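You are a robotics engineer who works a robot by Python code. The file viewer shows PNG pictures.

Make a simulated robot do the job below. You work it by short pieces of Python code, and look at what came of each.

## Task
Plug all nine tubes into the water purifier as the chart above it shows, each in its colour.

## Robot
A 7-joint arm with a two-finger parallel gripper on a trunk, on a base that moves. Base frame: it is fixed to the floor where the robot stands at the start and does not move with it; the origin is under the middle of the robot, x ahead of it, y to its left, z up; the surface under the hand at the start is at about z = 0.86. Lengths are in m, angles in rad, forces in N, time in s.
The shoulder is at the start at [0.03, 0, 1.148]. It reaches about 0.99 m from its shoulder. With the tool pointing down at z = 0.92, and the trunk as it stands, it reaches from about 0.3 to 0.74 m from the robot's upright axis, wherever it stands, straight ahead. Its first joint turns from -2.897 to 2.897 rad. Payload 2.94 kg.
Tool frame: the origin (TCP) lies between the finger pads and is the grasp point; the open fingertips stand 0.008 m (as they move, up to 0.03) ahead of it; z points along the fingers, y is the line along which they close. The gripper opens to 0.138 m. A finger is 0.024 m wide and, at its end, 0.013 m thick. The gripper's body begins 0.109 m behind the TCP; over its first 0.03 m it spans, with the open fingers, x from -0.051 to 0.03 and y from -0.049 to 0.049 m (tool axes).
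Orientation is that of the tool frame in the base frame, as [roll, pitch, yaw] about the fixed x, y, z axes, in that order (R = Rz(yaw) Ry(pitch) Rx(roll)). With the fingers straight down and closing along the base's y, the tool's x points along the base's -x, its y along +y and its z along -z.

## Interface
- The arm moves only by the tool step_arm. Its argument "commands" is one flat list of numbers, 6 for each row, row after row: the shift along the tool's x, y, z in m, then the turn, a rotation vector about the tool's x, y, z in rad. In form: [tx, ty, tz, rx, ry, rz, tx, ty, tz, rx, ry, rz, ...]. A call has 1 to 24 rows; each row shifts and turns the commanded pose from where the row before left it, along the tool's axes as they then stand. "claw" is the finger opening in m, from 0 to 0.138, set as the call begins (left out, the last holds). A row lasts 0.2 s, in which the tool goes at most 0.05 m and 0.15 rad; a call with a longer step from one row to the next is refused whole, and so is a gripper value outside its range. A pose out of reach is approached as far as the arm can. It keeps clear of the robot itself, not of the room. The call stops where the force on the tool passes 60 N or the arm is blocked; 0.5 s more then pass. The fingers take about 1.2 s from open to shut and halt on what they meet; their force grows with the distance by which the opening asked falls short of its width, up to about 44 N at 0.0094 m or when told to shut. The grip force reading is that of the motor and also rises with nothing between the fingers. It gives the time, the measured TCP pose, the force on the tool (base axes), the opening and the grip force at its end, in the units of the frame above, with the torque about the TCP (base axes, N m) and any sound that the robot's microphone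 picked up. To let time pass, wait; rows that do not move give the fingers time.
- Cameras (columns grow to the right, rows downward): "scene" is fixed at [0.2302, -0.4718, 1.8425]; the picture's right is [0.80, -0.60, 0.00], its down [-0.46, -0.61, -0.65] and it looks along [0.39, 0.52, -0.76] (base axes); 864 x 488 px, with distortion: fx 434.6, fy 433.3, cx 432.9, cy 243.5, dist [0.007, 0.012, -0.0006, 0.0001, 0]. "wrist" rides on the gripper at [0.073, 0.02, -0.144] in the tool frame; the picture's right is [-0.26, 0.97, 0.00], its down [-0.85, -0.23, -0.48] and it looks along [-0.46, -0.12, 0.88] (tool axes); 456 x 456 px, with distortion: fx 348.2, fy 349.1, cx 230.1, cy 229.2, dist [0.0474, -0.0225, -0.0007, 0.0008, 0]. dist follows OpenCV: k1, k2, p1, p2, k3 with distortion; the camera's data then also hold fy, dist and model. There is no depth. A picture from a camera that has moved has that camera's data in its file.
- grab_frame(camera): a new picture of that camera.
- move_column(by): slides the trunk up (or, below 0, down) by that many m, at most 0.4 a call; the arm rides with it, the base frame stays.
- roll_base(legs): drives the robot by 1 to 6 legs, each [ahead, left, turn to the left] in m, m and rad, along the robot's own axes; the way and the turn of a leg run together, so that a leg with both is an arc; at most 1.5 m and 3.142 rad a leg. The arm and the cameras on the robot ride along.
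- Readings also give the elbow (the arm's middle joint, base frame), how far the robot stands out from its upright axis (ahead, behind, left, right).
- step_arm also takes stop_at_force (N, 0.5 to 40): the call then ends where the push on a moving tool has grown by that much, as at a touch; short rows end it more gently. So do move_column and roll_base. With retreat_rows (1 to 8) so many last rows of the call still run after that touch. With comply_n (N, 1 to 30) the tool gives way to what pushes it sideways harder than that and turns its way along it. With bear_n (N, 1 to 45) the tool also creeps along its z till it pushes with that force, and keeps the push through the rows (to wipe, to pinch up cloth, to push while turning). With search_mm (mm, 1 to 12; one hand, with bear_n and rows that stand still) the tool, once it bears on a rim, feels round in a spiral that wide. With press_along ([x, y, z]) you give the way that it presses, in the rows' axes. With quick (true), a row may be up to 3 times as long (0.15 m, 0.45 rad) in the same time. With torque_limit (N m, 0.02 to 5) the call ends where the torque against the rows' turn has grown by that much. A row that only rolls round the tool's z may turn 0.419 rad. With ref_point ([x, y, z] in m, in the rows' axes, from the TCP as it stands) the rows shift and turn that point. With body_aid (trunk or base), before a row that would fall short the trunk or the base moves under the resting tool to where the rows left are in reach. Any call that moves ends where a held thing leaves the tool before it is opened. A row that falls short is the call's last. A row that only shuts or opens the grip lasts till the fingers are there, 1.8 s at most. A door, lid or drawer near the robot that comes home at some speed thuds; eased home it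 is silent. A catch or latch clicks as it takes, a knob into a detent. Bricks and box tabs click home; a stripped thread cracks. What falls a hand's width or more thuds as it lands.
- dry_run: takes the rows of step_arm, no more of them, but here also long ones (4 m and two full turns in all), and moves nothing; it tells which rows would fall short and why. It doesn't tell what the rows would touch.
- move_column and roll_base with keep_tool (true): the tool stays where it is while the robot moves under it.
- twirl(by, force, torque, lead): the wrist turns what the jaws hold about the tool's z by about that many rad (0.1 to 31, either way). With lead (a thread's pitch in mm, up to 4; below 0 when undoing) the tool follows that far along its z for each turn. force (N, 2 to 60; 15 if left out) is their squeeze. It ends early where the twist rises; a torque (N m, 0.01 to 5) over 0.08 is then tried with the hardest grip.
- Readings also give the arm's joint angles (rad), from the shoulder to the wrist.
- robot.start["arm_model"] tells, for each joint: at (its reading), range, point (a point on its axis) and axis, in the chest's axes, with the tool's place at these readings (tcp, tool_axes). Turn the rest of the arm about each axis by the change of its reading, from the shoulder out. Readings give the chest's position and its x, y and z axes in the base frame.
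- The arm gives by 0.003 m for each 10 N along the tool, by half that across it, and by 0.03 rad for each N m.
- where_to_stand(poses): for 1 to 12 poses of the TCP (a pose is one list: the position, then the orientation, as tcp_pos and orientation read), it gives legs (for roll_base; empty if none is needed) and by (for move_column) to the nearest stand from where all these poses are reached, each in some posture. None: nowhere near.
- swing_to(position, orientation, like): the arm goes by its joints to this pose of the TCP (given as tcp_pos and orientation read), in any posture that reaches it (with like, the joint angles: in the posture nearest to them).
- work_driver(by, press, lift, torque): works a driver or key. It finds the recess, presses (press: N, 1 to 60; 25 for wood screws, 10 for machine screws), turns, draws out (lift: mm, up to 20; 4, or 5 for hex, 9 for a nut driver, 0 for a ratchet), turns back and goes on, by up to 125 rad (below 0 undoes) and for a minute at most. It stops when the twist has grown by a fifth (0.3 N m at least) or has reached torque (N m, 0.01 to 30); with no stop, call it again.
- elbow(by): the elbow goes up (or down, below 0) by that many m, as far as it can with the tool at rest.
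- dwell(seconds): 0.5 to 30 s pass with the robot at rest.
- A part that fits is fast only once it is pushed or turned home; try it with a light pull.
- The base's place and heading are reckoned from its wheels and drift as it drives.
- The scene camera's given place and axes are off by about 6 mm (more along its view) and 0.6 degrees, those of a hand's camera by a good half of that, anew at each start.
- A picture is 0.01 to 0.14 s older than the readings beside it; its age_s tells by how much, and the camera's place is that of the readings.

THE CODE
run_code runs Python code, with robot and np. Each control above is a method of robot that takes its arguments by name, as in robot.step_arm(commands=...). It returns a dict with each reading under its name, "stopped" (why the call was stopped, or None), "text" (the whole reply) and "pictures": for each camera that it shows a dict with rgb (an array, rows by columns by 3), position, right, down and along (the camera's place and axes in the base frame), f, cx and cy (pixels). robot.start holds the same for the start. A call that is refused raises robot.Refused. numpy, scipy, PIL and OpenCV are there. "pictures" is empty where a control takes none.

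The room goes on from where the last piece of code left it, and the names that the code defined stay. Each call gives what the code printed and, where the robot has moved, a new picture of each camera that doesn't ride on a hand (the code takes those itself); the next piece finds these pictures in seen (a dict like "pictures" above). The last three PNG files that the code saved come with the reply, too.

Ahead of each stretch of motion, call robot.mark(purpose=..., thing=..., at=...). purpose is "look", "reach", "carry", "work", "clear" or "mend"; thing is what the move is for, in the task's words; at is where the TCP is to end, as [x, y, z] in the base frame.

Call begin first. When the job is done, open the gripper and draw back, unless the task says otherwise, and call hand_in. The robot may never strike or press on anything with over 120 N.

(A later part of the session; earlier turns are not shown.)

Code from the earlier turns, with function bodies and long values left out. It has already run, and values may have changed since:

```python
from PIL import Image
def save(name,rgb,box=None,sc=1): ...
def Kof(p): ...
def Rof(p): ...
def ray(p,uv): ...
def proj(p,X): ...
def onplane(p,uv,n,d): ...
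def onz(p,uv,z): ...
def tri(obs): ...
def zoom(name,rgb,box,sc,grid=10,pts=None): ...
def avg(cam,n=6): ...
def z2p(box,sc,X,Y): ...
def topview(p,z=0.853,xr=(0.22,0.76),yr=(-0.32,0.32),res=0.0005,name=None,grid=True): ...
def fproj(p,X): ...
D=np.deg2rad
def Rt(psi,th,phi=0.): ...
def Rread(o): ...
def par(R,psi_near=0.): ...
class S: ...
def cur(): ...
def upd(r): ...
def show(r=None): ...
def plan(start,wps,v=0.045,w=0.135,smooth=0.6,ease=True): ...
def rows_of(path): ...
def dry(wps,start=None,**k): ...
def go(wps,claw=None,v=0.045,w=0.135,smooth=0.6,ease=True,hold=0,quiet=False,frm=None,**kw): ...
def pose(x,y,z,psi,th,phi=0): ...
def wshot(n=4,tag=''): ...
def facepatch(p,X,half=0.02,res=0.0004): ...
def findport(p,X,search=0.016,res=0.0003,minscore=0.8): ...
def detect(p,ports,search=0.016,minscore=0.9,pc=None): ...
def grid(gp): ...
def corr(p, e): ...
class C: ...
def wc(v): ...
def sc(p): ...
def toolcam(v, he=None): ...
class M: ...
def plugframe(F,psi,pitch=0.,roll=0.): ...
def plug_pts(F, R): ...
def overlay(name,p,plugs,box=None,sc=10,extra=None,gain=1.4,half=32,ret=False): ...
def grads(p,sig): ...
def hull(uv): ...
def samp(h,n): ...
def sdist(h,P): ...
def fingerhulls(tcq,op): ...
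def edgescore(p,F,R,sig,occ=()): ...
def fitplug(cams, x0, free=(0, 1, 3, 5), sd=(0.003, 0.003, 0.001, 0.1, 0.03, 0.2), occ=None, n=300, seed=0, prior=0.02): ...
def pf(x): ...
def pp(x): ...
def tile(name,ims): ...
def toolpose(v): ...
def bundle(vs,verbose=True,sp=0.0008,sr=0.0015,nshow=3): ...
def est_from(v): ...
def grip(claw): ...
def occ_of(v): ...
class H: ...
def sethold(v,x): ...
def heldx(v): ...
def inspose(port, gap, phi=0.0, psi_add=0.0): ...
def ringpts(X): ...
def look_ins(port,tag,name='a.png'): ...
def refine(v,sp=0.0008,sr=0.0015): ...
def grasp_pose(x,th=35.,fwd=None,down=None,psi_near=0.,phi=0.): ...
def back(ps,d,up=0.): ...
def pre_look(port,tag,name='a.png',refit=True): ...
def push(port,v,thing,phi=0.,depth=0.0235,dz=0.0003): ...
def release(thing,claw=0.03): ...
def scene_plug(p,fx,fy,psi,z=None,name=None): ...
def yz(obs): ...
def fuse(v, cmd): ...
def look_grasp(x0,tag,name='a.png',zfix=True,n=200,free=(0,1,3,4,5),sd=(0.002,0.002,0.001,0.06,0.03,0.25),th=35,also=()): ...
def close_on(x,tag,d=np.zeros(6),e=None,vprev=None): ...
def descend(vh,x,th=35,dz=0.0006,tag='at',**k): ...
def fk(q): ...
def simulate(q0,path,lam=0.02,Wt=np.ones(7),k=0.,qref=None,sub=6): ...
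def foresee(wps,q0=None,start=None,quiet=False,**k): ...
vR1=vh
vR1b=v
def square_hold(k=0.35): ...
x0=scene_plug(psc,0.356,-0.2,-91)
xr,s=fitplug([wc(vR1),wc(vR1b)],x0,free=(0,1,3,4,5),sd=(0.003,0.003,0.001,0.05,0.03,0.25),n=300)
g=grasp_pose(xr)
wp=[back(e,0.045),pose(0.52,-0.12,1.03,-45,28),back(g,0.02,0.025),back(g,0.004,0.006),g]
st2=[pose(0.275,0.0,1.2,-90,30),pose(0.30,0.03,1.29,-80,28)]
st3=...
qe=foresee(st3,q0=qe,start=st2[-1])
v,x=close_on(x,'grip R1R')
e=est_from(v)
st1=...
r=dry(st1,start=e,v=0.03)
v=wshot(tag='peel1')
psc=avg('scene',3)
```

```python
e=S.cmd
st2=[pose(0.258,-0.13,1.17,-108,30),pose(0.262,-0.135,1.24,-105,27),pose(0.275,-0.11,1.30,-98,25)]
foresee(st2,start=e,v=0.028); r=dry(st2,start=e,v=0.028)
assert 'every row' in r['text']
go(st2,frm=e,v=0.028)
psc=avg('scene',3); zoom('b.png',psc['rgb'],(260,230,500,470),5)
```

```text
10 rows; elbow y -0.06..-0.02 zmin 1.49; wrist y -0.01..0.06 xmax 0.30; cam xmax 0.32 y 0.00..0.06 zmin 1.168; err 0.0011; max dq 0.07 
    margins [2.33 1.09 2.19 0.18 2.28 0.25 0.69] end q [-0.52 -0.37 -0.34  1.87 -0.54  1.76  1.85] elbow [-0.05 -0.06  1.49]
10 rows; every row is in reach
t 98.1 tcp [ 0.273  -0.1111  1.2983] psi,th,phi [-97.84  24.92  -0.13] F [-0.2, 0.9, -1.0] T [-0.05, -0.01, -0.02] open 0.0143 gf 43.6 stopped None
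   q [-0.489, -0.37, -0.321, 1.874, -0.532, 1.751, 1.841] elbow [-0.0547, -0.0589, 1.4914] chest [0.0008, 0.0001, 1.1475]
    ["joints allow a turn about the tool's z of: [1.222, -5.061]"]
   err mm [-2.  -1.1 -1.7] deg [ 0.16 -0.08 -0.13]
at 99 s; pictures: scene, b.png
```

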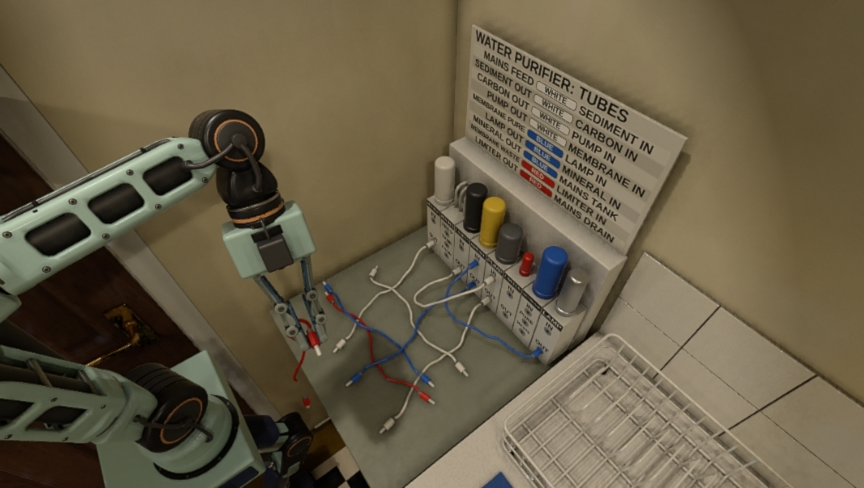

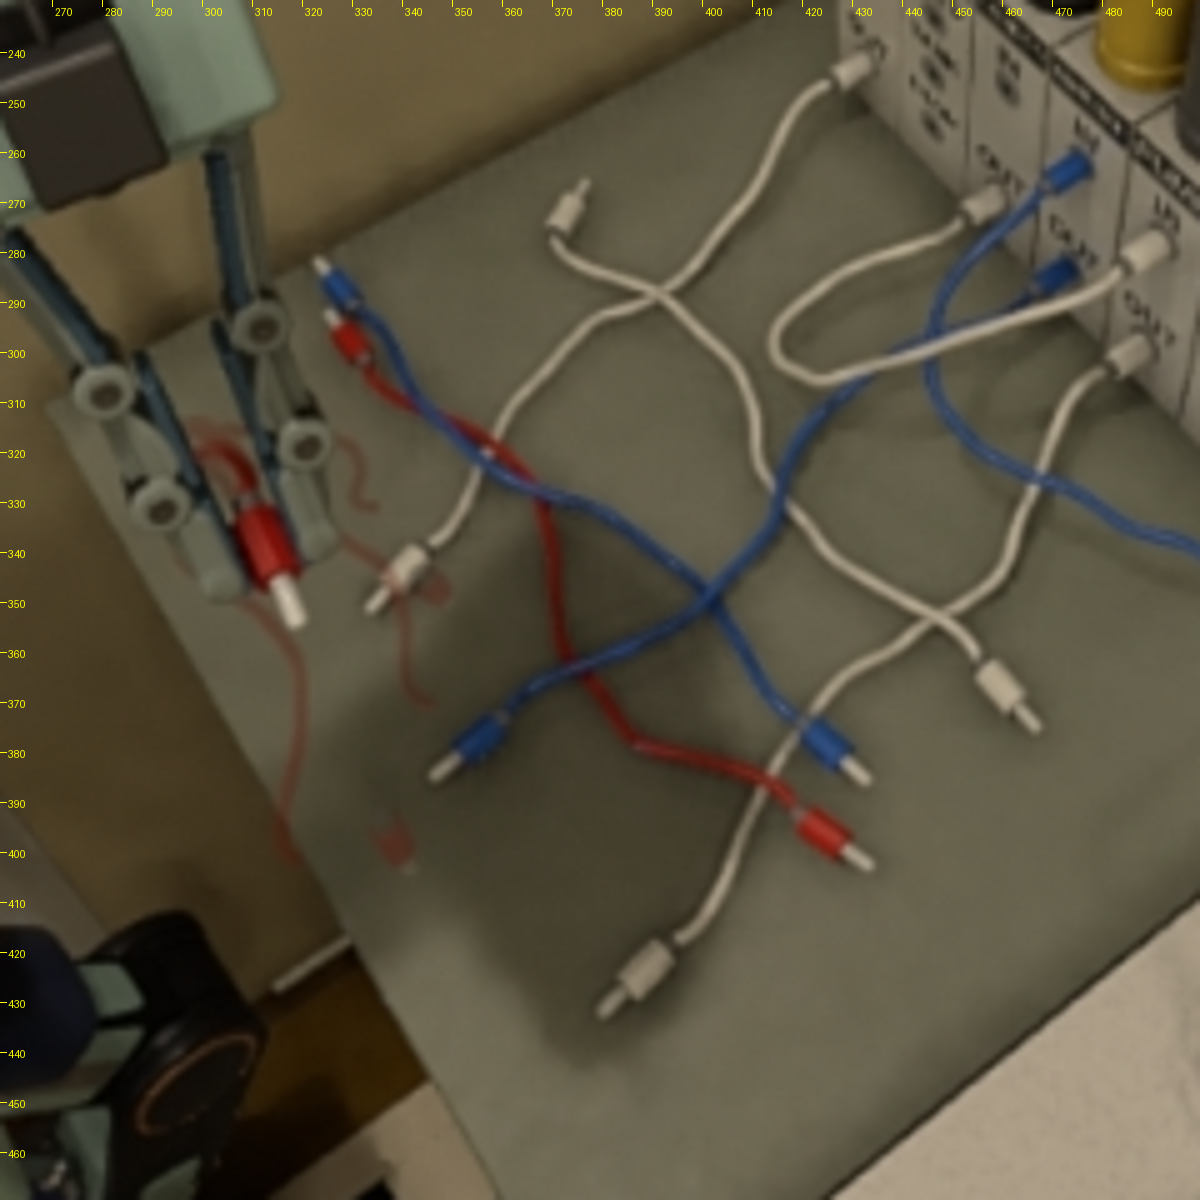

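```python
e=S.cmd
st3=[pose(0.485,0.055,1.305,-78,26)]
foresee(st3,start=e,v=0.024)
go(st3,frm=e,v=0.024)
fr=[robot.grab_frame(camera='scene') for i in range(6)]
print([f['taken'] if not isinstance(f['taken'],dict) else None for f in fr])
ims=[Image.fromarray(f['pictures']['scene']['rgb']).crop((330,170,450,370)).resize((300,500),Image.LANCZOS) for f in fr]
tile('a.png',ims)
print(fproj(sc(fr[0]['pictures']['scene']),np.array([[0.475,0.095,0.89]])))
```

```text
13 rows; elbow y -0.06..0.06 zmin 1.49; wrist y 0.00..0.17 xmax 0.46; cam xmax 0.48 y 0.03..0.20 zmin 1.399; err 0.0024; max dq 0.07 
    margins [2.28 1.1  2.24 0.69 2.33 0.26 1.16] end q [-0.58  0.24 -0.26  1.26 -0.39  1.69  1.65] elbow [0.13 0.06 1.49]
t 104.5 tcp [0.4833 0.0547 1.3042] psi,th,phi [-78.2   25.9   -0.03] F [0.0, -0.1, -0.5] T [-0.04, -0.03, 0.01] open 0.0143 gf 44.0 stopped None
   q [-0.548, 0.236, -0.22, 1.269, -0.4, 1.695, 1.656] elbow [0.1353, 0.0522, 1.4903] chest [0.0007, 0.0, 1.1475]
    ["joints allow a turn about the tool's z of: [1.396, -4.712]"]
   err mm [-1.7 -0.3 -0.8] deg [-0.2  -0.1  -0.03]
['', '', '', '', '', '']
[[379.00219277 308.00309173]]
at 106 s; pictures: scene, a.png
```

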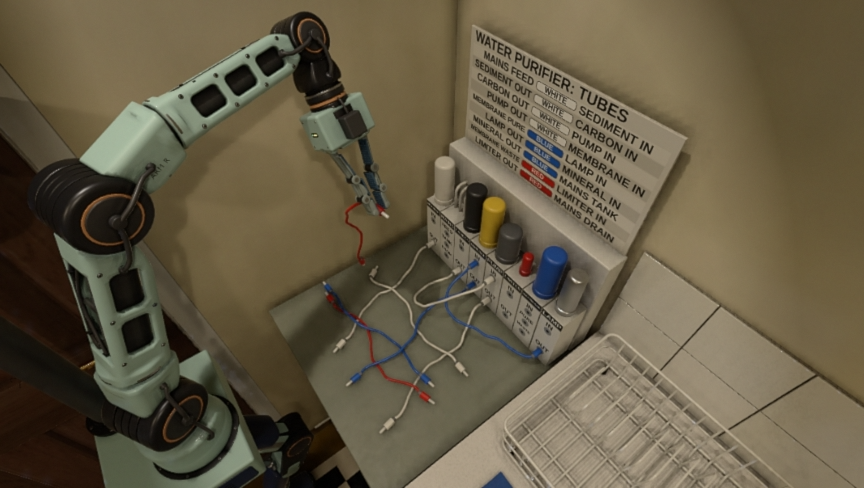

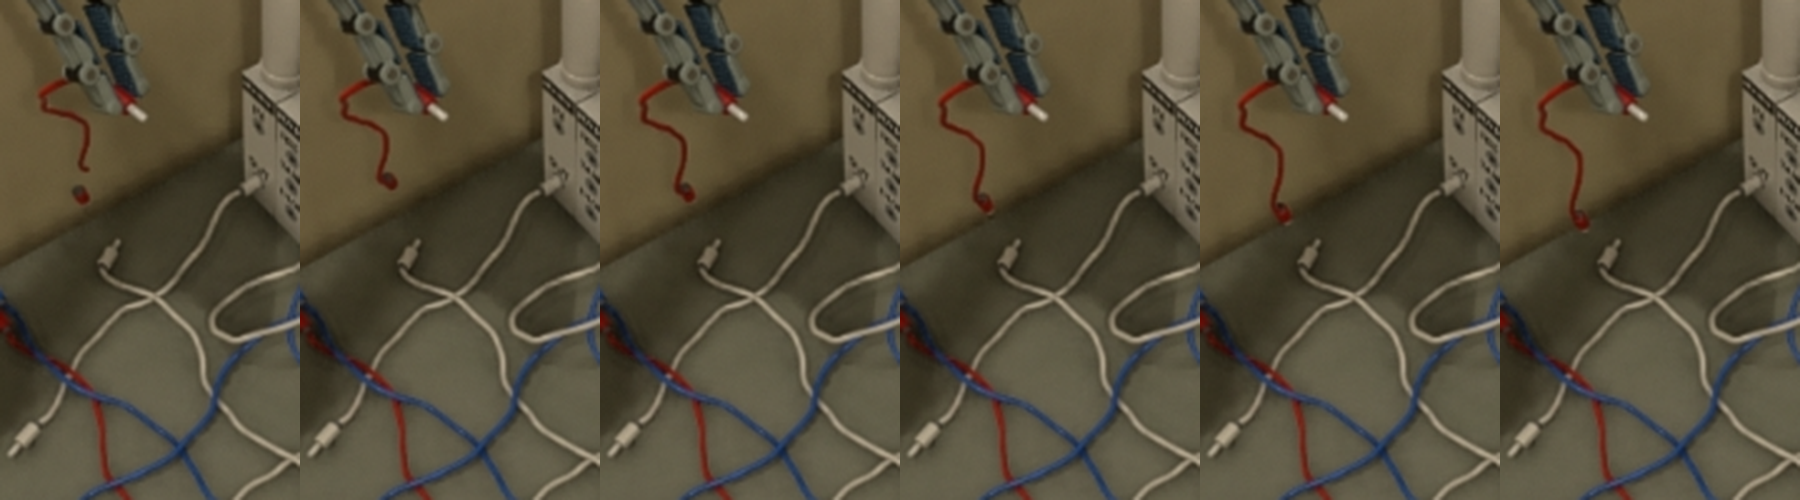

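```python
p=seen['scene']
for z in (0.9,0.93,0.96,0.99,1.02): print(z,onz(sc(p),(362.5,262),z).round(3))
zoom('a.png',p['rgb'],(330,180,410,290),9)
```

```text
0.9 [0.515 0.242 0.9  ]
0.93 [0.506 0.22  0.93 ]
0.96 [0.497 0.197 0.96 ]
0.99 [0.488 0.175 0.99 ]
1.02 [0.479 0.152 1.02 ]
at 106 s; pictures: a.png
```

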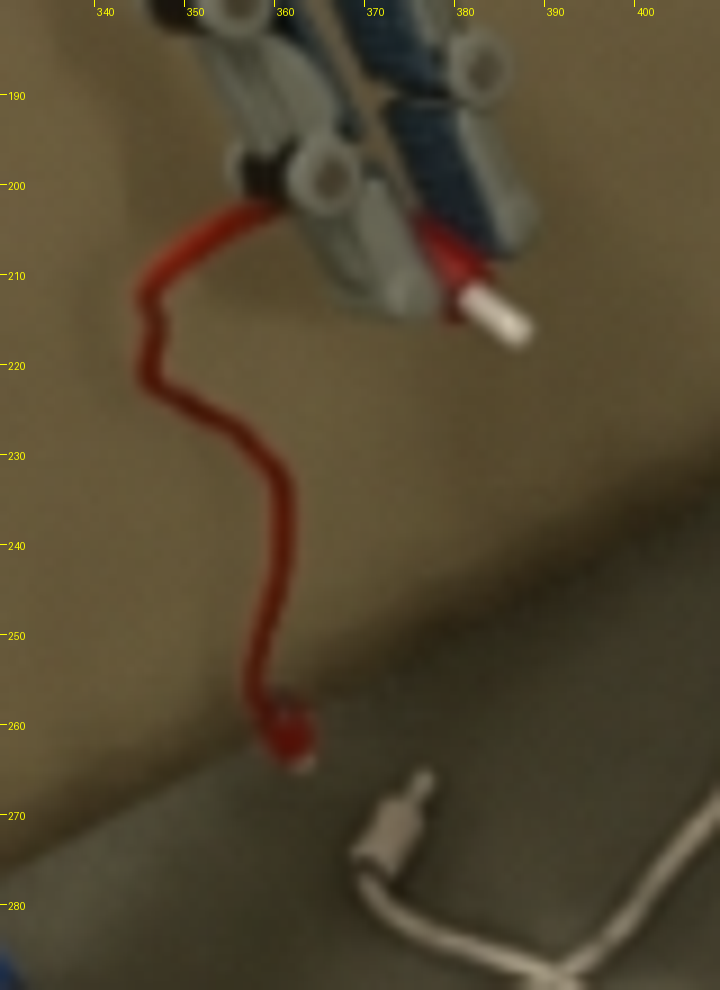

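```python
e=S.cmd
port='LIM_OUT'; tgt=inspose(port,0.004); print(tgt)
wp=[pose(0.468,-0.022,1.235,-80,27),pose(0.468,-0.035,1.185,-80,28),pose(0.51,-0.095,1.09,-60,30),pose(0.59,-0.125,1.01,-22,32),tgt+[-0.012,0,0.03,0,0,0],tgt]
foresee(wp,start=e,v=0.03)
go(wp,frm=e,v=0.03)
v=pre_look(port,'pre '+port)
```

```text
[ 0.67025758 -0.11525085  0.92427614 -0.00744703  0.57488406  0.        ]
20 rows; elbow y -0.11..0.05 zmin 1.40; wrist y -0.11..0.17 xmax 0.52; cam xmax 0.52 y -0.09..0.20 zmin 1.004; err 0.0024; max dq 0.21 
    margins [2.31 1.34 2.22 0.55 2.29 0.31 1.29] end q [ 0.47  0.72  0.33  1.76 -0.47  0.14  0.16] elbow [ 0.27 -0.11  1.4 ]
t 113.3 tcp [ 0.6686 -0.1145  0.9252] psi,th,phi [-0.1  32.83  0.08] F [0.3, 0.9, 0.2] T [0.04, 0.03, 0.01] open 0.0143 gf 43.7 stopped None
   q [0.464, 0.719, 0.314, 1.761, -0.396, 0.14, 0.096] elbow [0.2725, -0.1094, 1.3948] chest [0.0009, 0.0, 1.147]
    ["joints allow a turn about the tool's z of: [4.363, -3.84]"]
   err mm [-1.7  0.8  0.9] deg [ 0.33 -0.11  0.08]
['WASTE', 'LAMP_IN'] front [ 0.6935 -0.1133  0.9001] yaw,pitch,roll [ 0.   0.  17.8] tip-port mm [-4.8  1.2  0.7]
at 114 s; pictures: scene, a.png
```

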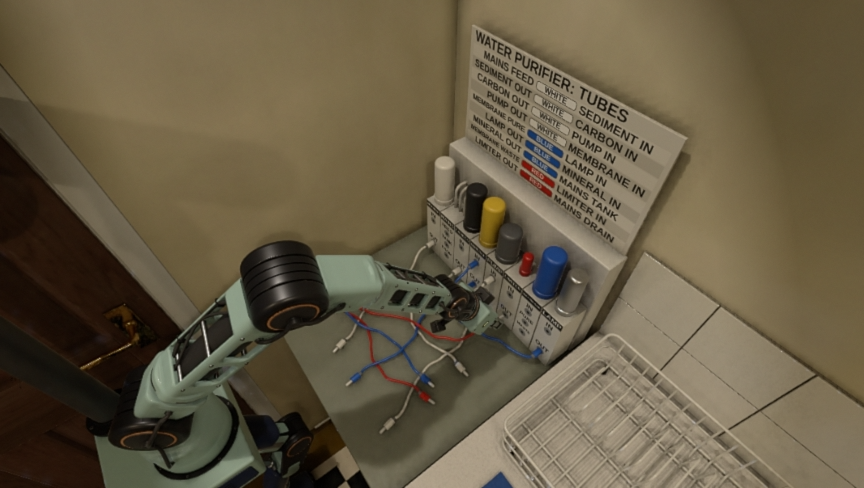

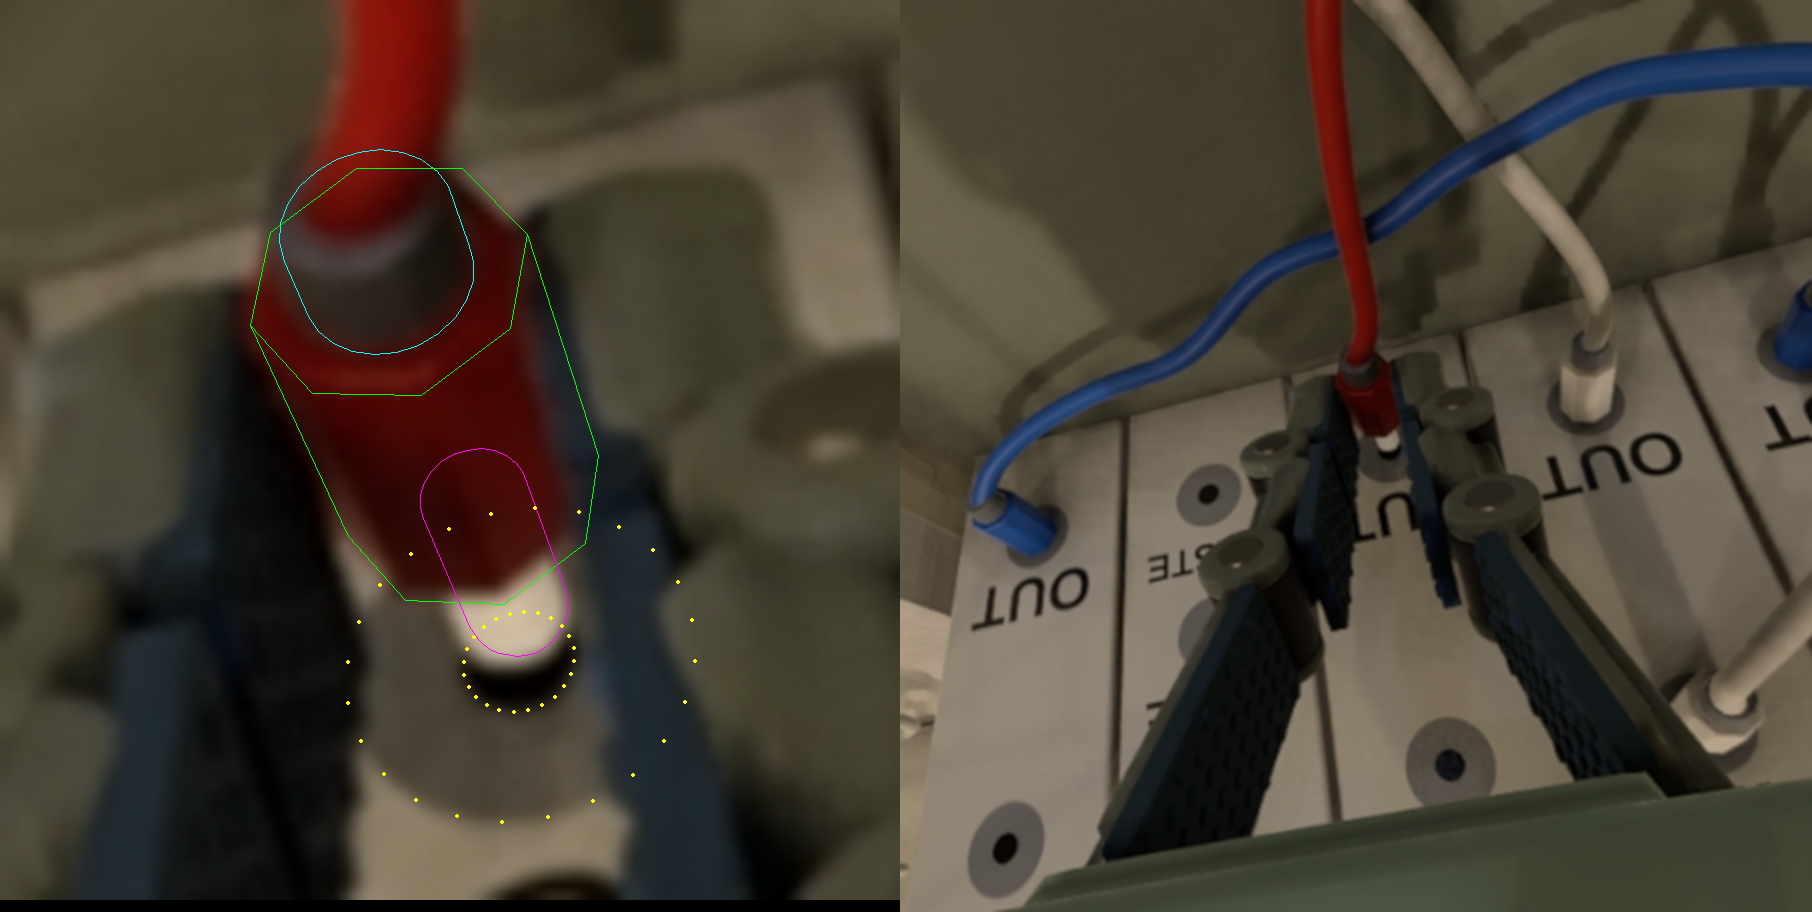

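```python
def refit_hold(v,name='b.png'):
    xh=heldx(v)
    x2,s=fitplug([wc(v)],xh,free=(1,2,3,4,5),sd=(0.001,0.0007,0.0007,0.015,0.03,0.1),occ=[occ_of(v)],n=200); print('refit',pp(x2),round(s,2),'was',pp(xh))
    sethold(v,x2); square_hold(0.5); overlay(name,wc(v),[pf(x2)],sc=8,half=45)
refit_hold(v)
ok=push(port,v,'red tube into LIMITER OUT',dz=0.0002)
assert ok
release('red tube in LIMITER OUT')
psc=avg('scene',3); topview(sc(psc),z=C.zt+0.006,name='c.png')
```

```text
refit front [ 0.6935 -0.1139  0.9001] yaw,pitch,roll [-0.7  1.  14.6] 3.29 was front [ 0.6935 -0.1133  0.9001] yaw,pitch,roll [ 0.   0.  17.8]
in hand: front [-0.0066  0.0003  0.0339] axis [-0.849 -0.006  0.529] tilt 31.9 side -0.3
t 115.5 tcp [ 0.6888 -0.1145  0.9252] psi,th,phi [ 0.16 31.17 -0.08] F [-20.7, 3.0, 4.6] T [0.0, 0.29, -0.03] open 0.0143 gf 44.2 stopped None
   q [0.459, 0.773, 0.335, 1.646, -0.393, 0.239, 0.079] elbow [0.2789, -0.1108, 1.3823] chest [-0.0018, -0.0002, 1.1474]
    ["joints allow a turn about the tool's z of: [4.189, -3.665]"]
   err mm [-9.4  0.4  0.3] deg [-0.01 -0.74 -0.08]
snap False tip-port mm [13.8  0.3 -0. ]
Traceback (most recent call last):
  File "code56", line 8, in <module>
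    assert ok
           ^^
AssertionError
at 116 s; pictures: scene, b.png
```

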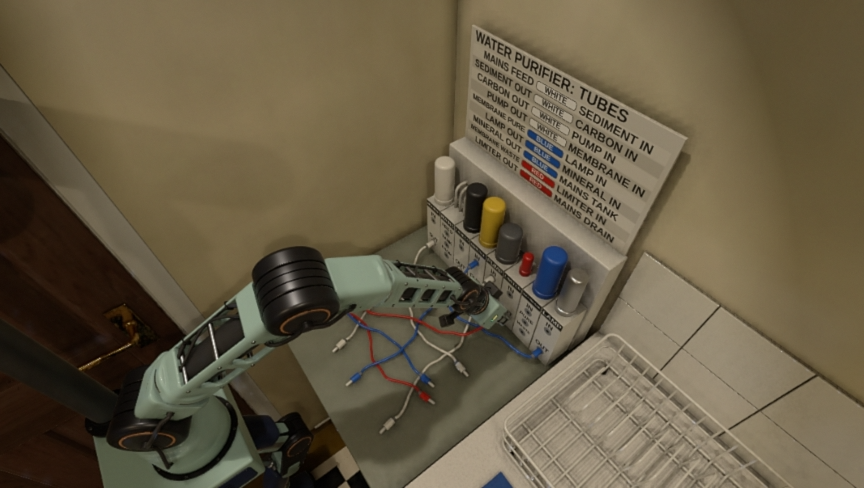

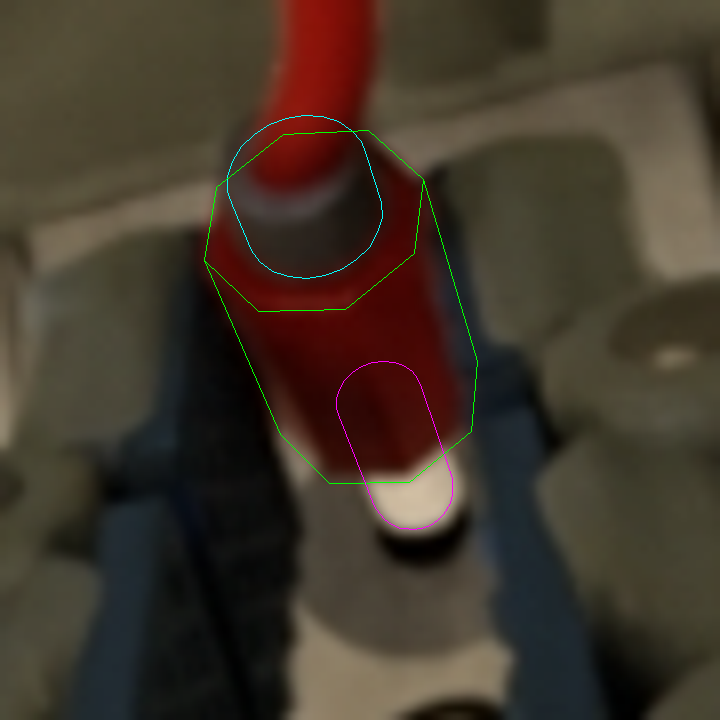

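```python
v=pre_look(port,'ins '+port)
p_,R_=toolpose(v); print('pad corner',p_+R_@[-0.012,0,C.L],'face',C.gp[0])
```

```text
['WASTE'] front [ 0.7119 -0.115   0.8993] yaw,pitch,roll [ 0.  -0.9 14.3] tip-port mm [13.6 -0.4 -0.4]
pad corner [ 0.71322293 -0.11520836  0.90751626] face 0.7141908768286448
at 116 s; pictures: a.png
```

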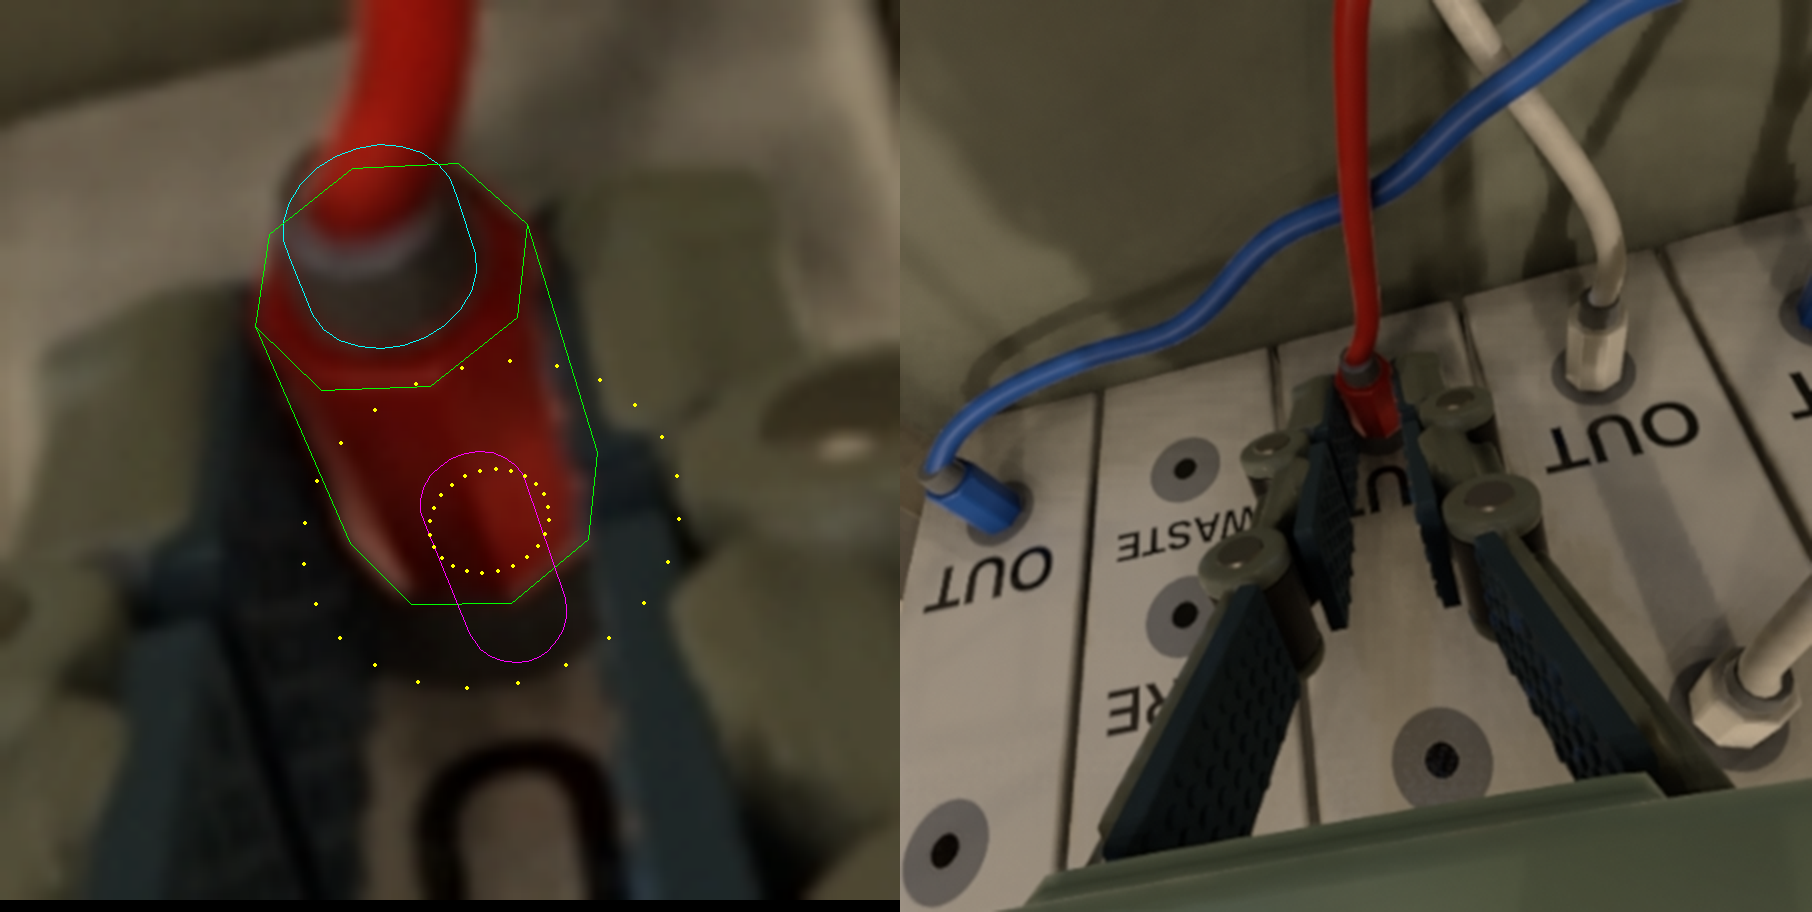

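```python
robot.mark(purpose='mend',thing='red tube into LIMITER OUT, grip further back',at=[0.6873,-0.115,0.923])
go([S.cmd-[0.0095,0,0,0,0,0]],frm=S.cmd,v=0.006,smooth=0,ease=False)
grip(0.019)
go([S.cmd+[-0.0035,0,-0.002,0,0,0]],frm=S.cmd,smooth=0,ease=False)
grip(0.0)
v=pre_look(port,'regrip '+port)
```

```text
t 116.2 tcp [ 0.6885 -0.1145  0.9248] psi,th,phi [ 0.22 31.74 -0.08] F [-5.2, 2.2, -0.5] T [0.04, 0.12, -0.05] open 0.0143 gf 44.1 stopped None
   q [0.461, 0.763, 0.332, 1.667, -0.393, 0.213, 0.079] elbow [0.2773, -0.1121, 1.384] chest [0.0004, 0.0004, 1.1476]
    ["joints allow a turn about the tool's z of: [4.189, -3.665]"]
   err mm [-0.2  0.4 -0.1] deg [ 0.05 -0.17 -0.08]
t 117.1 tcp [ 0.6866 -0.1141  0.9253] psi,th,phi [ 0.16 31.74 -0.08] F [-1.2, 0.8, -1.1] T [0.01, 0.03, 0.01] open 0.0184 gf 0.0 stopped None
   q [0.459, 0.761, 0.332, 1.67, -0.393, 0.211, 0.08] elbow [0.2801, -0.1112, 1.3866] chest [0.0005, 0.0002, 1.1477]
    ['mean force: [-0.91, 0.29, -0.07]', "joints allow a turn about the tool's z of: [4.189, -3.665]"]
t 117.6 tcp [ 0.6858 -0.1165  0.923 ] psi,th,phi [ 0.16 31.74 -0.08] F [0.7, 0.6, 0.5] T [0.03, 0.02, 0.01] open 0.0184 gf 0.1 stopped None
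   q [0.463, 0.761, 0.33, 1.677, -0.393, 0.204, 0.08] elbow [0.2784, -0.111, 1.387] chest [0.0006, 0.0001, 1.1477]
    ["joints allow a turn about the tool's z of: [4.189, -3.665]"]
   err mm [ 0.6 -1.6  0.1] deg [-0.01 -0.17 -0.08]
t 118.4 tcp [ 0.6854 -0.1146  0.9237] psi,th,phi [ 0.16 31.74 -0.08] F [0.0, 2.9, 0.6] T [0.0, 0.0, -0.01] open 0.0148 gf 43.7 stopped None
   q [0.463, 0.761, 0.33, 1.677, -0.393, 0.204, 0.08] elbow [0.2784, -0.111, 1.387] chest [0.0006, 0.0004, 1.1477]
    ['mean force: [0.37, 1.07, -0.07]', "joints allow a turn about the tool's z of: [4.189, -3.665]"]
['WASTE'] front [ 0.708  -0.1146  0.8981] yaw,pitch,roll [ 0.1 -0.2 14.4] tip-port mm [ 9.8 -0.1 -1.4]
at 118 s; pictures: scene, a.png
```

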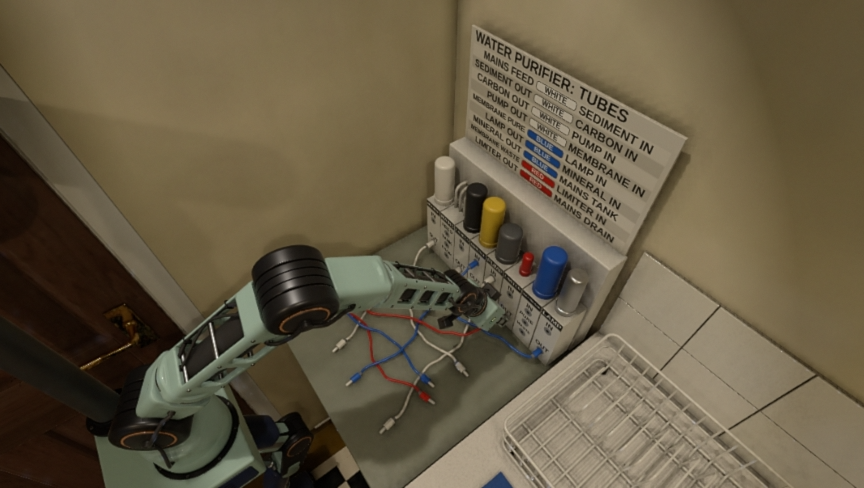

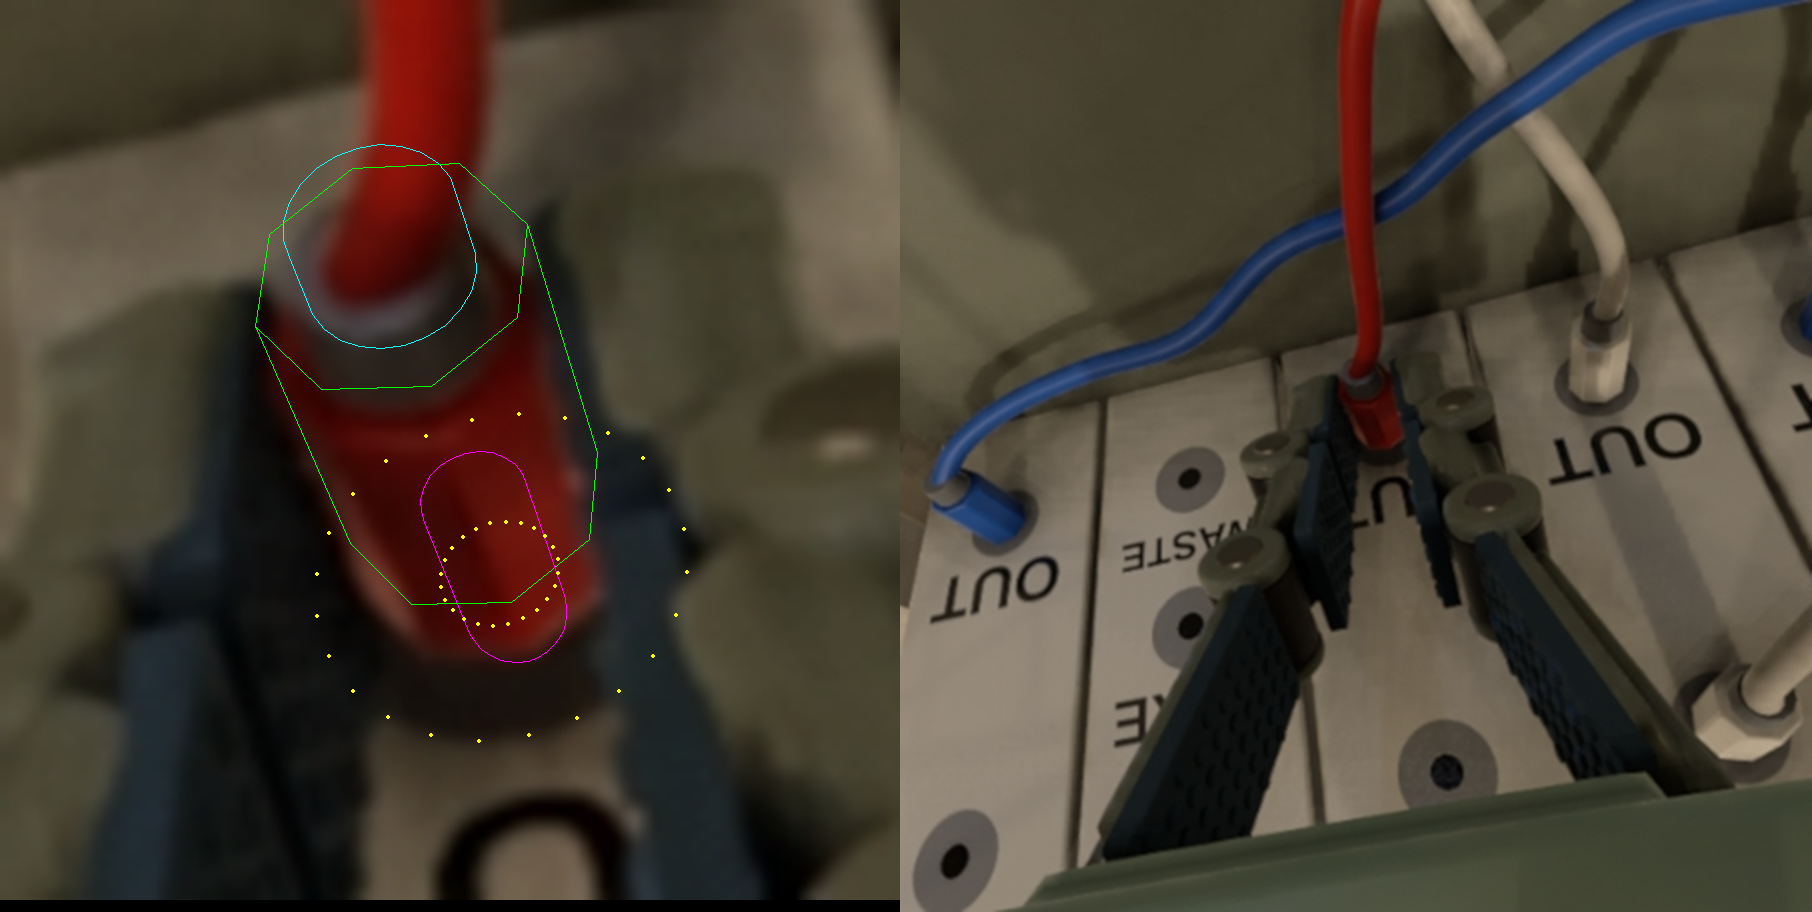

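```python
robot.mark(purpose='work',thing='red tube into LIMITER OUT',at=[0.6873,-0.115,0.923])
r=go([S.cmd+[0.011,0,0,0,0,0]],frm=S.cmd,v=0.003,smooth=0,ease=False,stop_at_force=28,hold=1)
assert 'snap' in r['text']
b=-r['contact_force'][0]/1900+0.002
r=go([S.cmd-[b,0,0,0,0,0]],frm=S.cmd,v=0.006,smooth=0,ease=False,hold=1)
release('red tube in LIMITER OUT')
psc=avg('scene',3); topview(sc(psc),z=C.zt+0.006,name='c.png')
```

```text
t 119.7 tcp [ 0.6879 -0.1147  0.9226] psi,th,phi [ 0.17 31.17  0.13] F [-19.3, 3.6, 4.7] T [0.07, 0.28, 0.0] open 0.0148 gf 44.0 stopped None
   q [0.461, 0.777, 0.337, 1.646, -0.389, 0.237, 0.075] elbow [0.282, -0.1111, 1.3812] chest [-0.0019, -0.0, 1.1471]
    ["joints allow a turn about the tool's z of: [4.189, -3.665]", 'heard: snap']
   err mm [-8.3  0.2 -0.3] deg [ 0.   -0.74  0.13]
t 120.6 tcp [ 0.6883 -0.1153  0.9225] psi,th,phi [ 0.21 32.31 -0.08] F [6.3, 0.9, -0.6] T [0.03, -0.01, 0.0] open 0.0148 gf 43.4 stopped None
   q [0.459, 0.761, 0.325, 1.682, -0.391, 0.187, 0.08] elbow [0.2771, -0.1103, 1.3842] chest [0.0005, 0.0009, 1.1481]
    ["joints allow a turn about the tool's z of: [4.189, -3.665]"]
   err mm [ 4.2 -0.4 -0.4] deg [ 0.05  0.4  -0.08]
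released 0.0294 [-0.3, -0.5, -1.3]
at 122 s; pictures: scene, c.png
```

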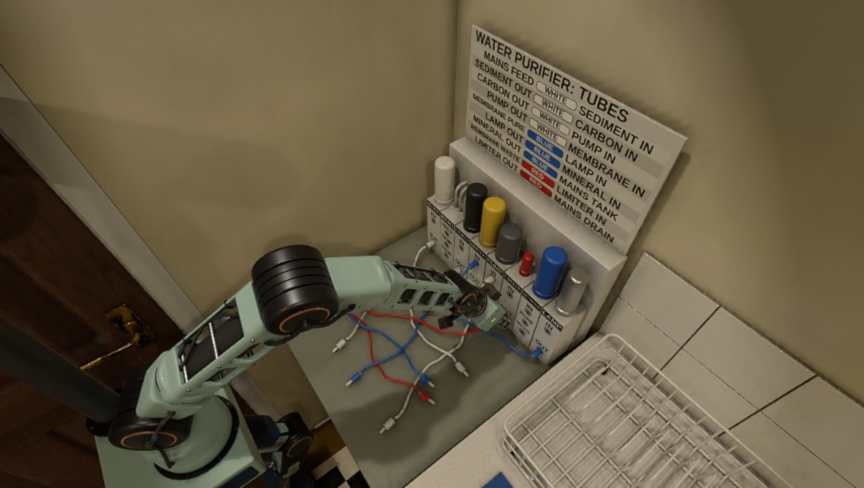

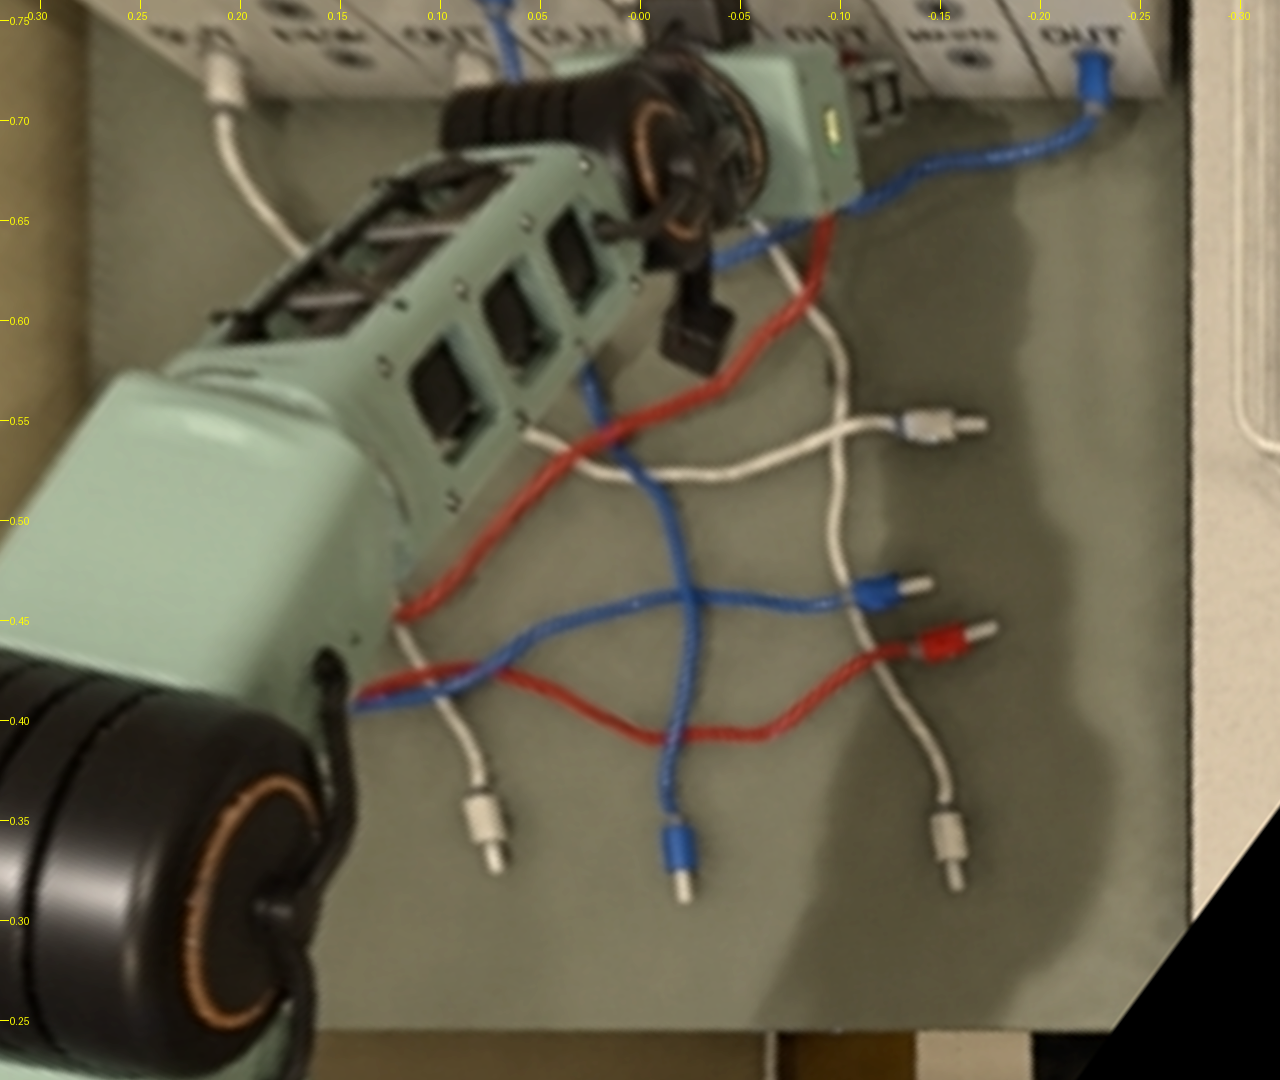

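```python
def grasp_pose(x,th=35.,fwd=None,down=None,psi_near=0.,phi=0.):
    t=D(th); Lf=0.0268
    if fwd is None: fwd=Lf*np.sin(t)+0.012*np.cos(t)+0.0024
    if down is None: down=Lf*np.cos(t)+0.012*np.sin(t)-0.0054
    psi=x[3]+2*np.pi*np.round((psi_near-x[3])/(2*np.pi)); a=np.array([np.cos(psi),np.sin(psi),0])
    return np.r_[x[:3]-fwd*a+[0,0,down],psi,t,phi]
x0=np.array([0.447,0.16,C.zp,D(100),0,0]); g=grasp_pose(x0); hv=back(g,0.035,0.035)
e=S.cmd
wp=[back(e,0.045,0.005),pose(0.565,-0.05,1.035,30,30),pose(0.48,0.07,1.0,80,32),hv]
foresee(wp)
robot.mark(purpose='reach',thing='red tube from LIMITER OUT, free plug',at=[float(x) for x in g[:3]])
go(wp,frm=e)
vh=wshot(tag='hover R1L'); fuse(vh,S.cmd); save('a.png',vh['rgb'],None,2)
topview(wc(vh),z=C.zp,xr=(0.37,0.56),yr=(0.06,0.28),res=0.00025,name='b.png')
```

```text
16 rows; elbow y -0.25..-0.11 zmin 1.31; wrist y -0.12..-0.04 xmax 0.54; cam xmax 0.53 y -0.11..-0.04 zmin 1.004; err 0.0024; max dq 0.17 
    margins [1.67 0.99 1.26 0.55 2.35 1.14 1.68] end q [ 0.99  1.06  1.27  1.95 -0.51  0.87 -1.32] elbow [ 0.23 -0.25  1.31]
t 125.4 tcp [0.4562 0.1116 0.9544] psi,th,phi [99.85 34.66 -0.08] F [-0.3, -0.3, 0.8] T [0.0, -0.02, 0.02] open 0.0294 gf 0.1 stopped None
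   q [0.986, 1.063, 1.265, 1.95, -0.511, 0.864, -1.321] elbow [0.2334, -0.2518, 1.3142] chest [0.0002, -0.0005, 1.1485]
    ["joints allow a turn about the tool's z of: [5.411, -2.094]"]
   err mm [ 0.9 -1.4 -0.6] deg [-0.15 -0.34 -0.08]
at 125 s; pictures: scene, a.png, b.png
```

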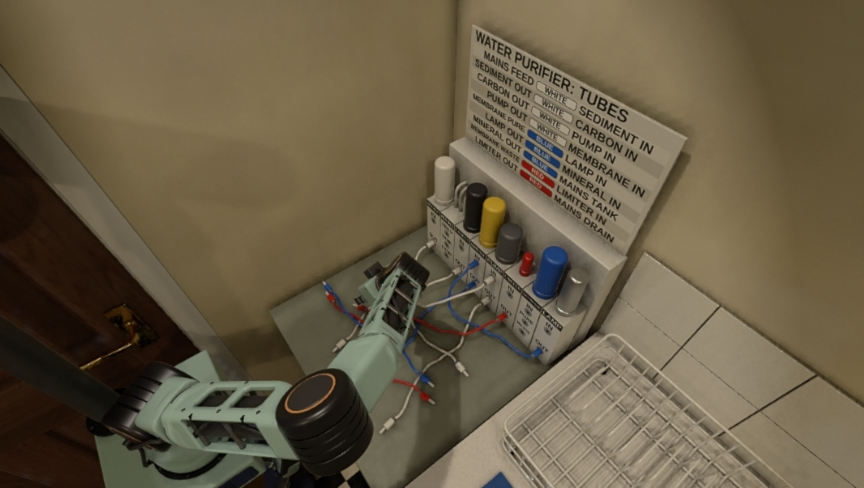

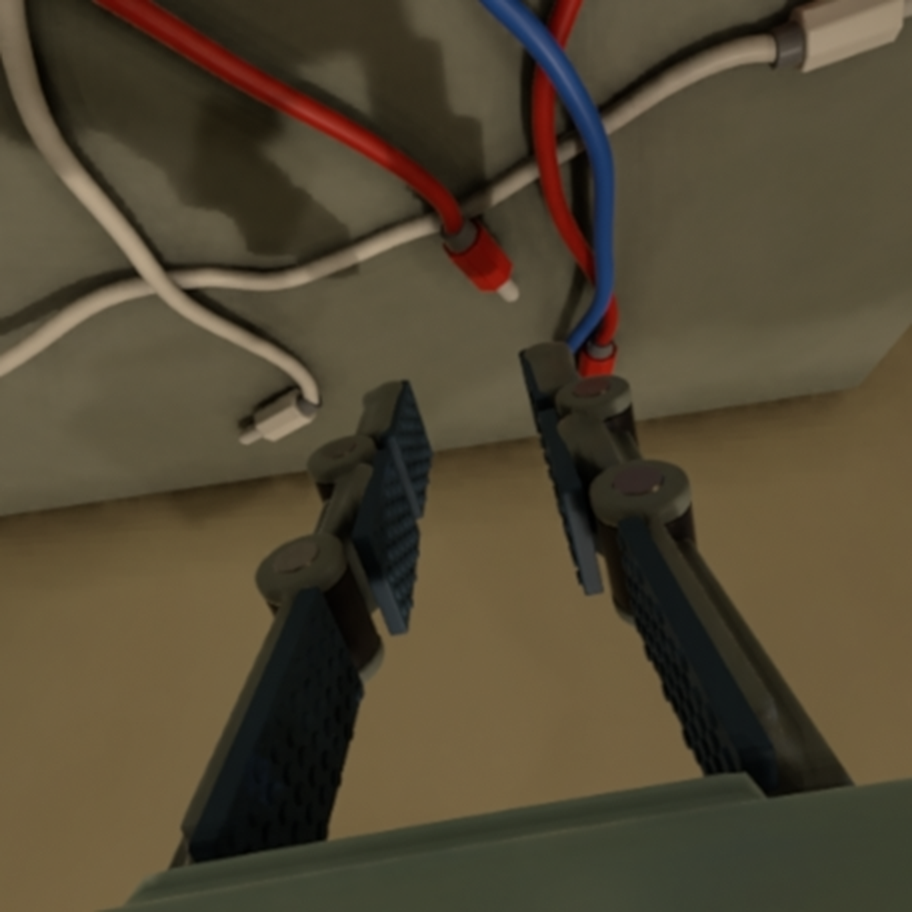

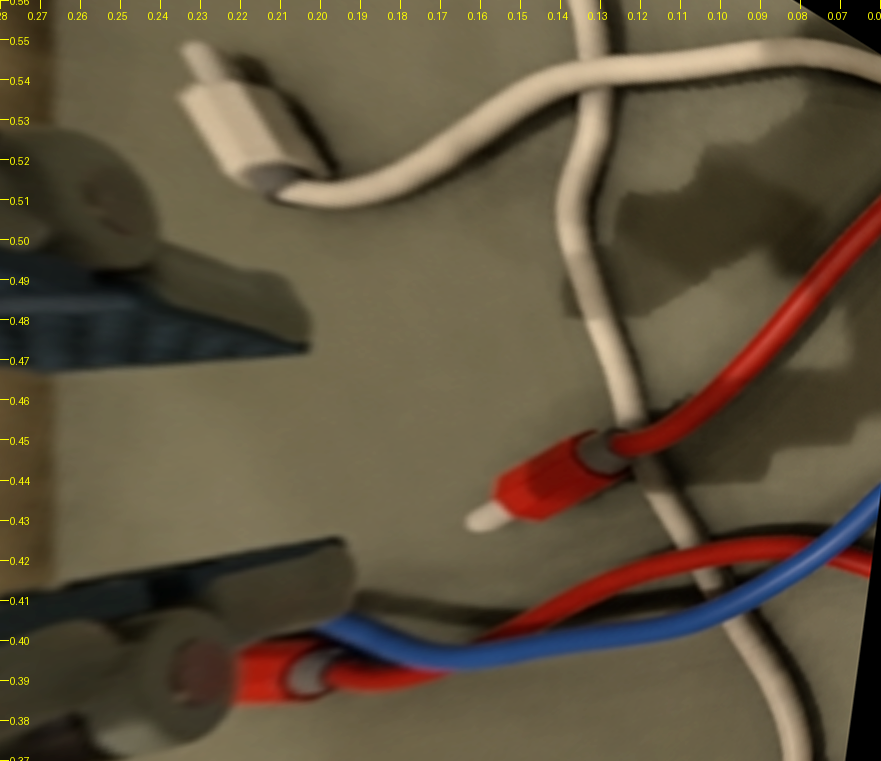

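```python
x,s=fitplug([wc(vh)],[0.437,0.146,C.zp,D(118),D(-4),0],free=(0,1,3,4,5),sd=(0.002,0.002,0.001,0.06,0.04,0.25),occ=[occ_of(vh)],n=400); print(pp(x),s)
overlay('b.png',wc(vh),[pf(x)],half=36)
def descend(vh,x,th=35,dz=0.0004,tag='at',claw=None,**k):
    e=est_from(vh); g=grasp_pose(x,th,psi_near=e[3]); g[2]+=dz
    wp=[back(g,0.002,0.012),g]
    go(wp,frm=e,v=0.02,claw=claw)
    return look_grasp(x,tag,zfix=False,th=th,**k)
v,x=descend(vh,x,th=32,tag='at R1L',claw=0.023)
```

```text
front [0.4362 0.1476 0.8679] yaw,pitch,roll [117.7  -2.4 -14.4] 3.4155277299480495
t 126.7 tcp [0.4496 0.1248 0.8912] psi,th,phi [117.87  32.26  -0.13] F [-0.8, 0.4, 0.9] T [0.0, -0.01, 0.02] open 0.0228 gf 0.0 stopped None
   q [0.812, 1.192, 1.168, 1.826, -0.63, 0.983, -1.522] elbow [0.287, -0.2272, 1.2682] chest [0.0004, -0.0006, 1.1485]
    ["joints allow a turn about the tool's z of: [5.76, -1.745]"]
   err mm [ 0.9  0.9 -0.8] deg [ 0.14  0.26 -0.13]
[] front [0.4355 0.1467 0.8679] yaw,pitch,roll [118.2  -4.2 -12.7] 3.31
correction mm [-1.1 -0.7  0.2] [ 0.3 -0.2  0.1]
at 127 s; pictures: scene, b.png, a.png
```

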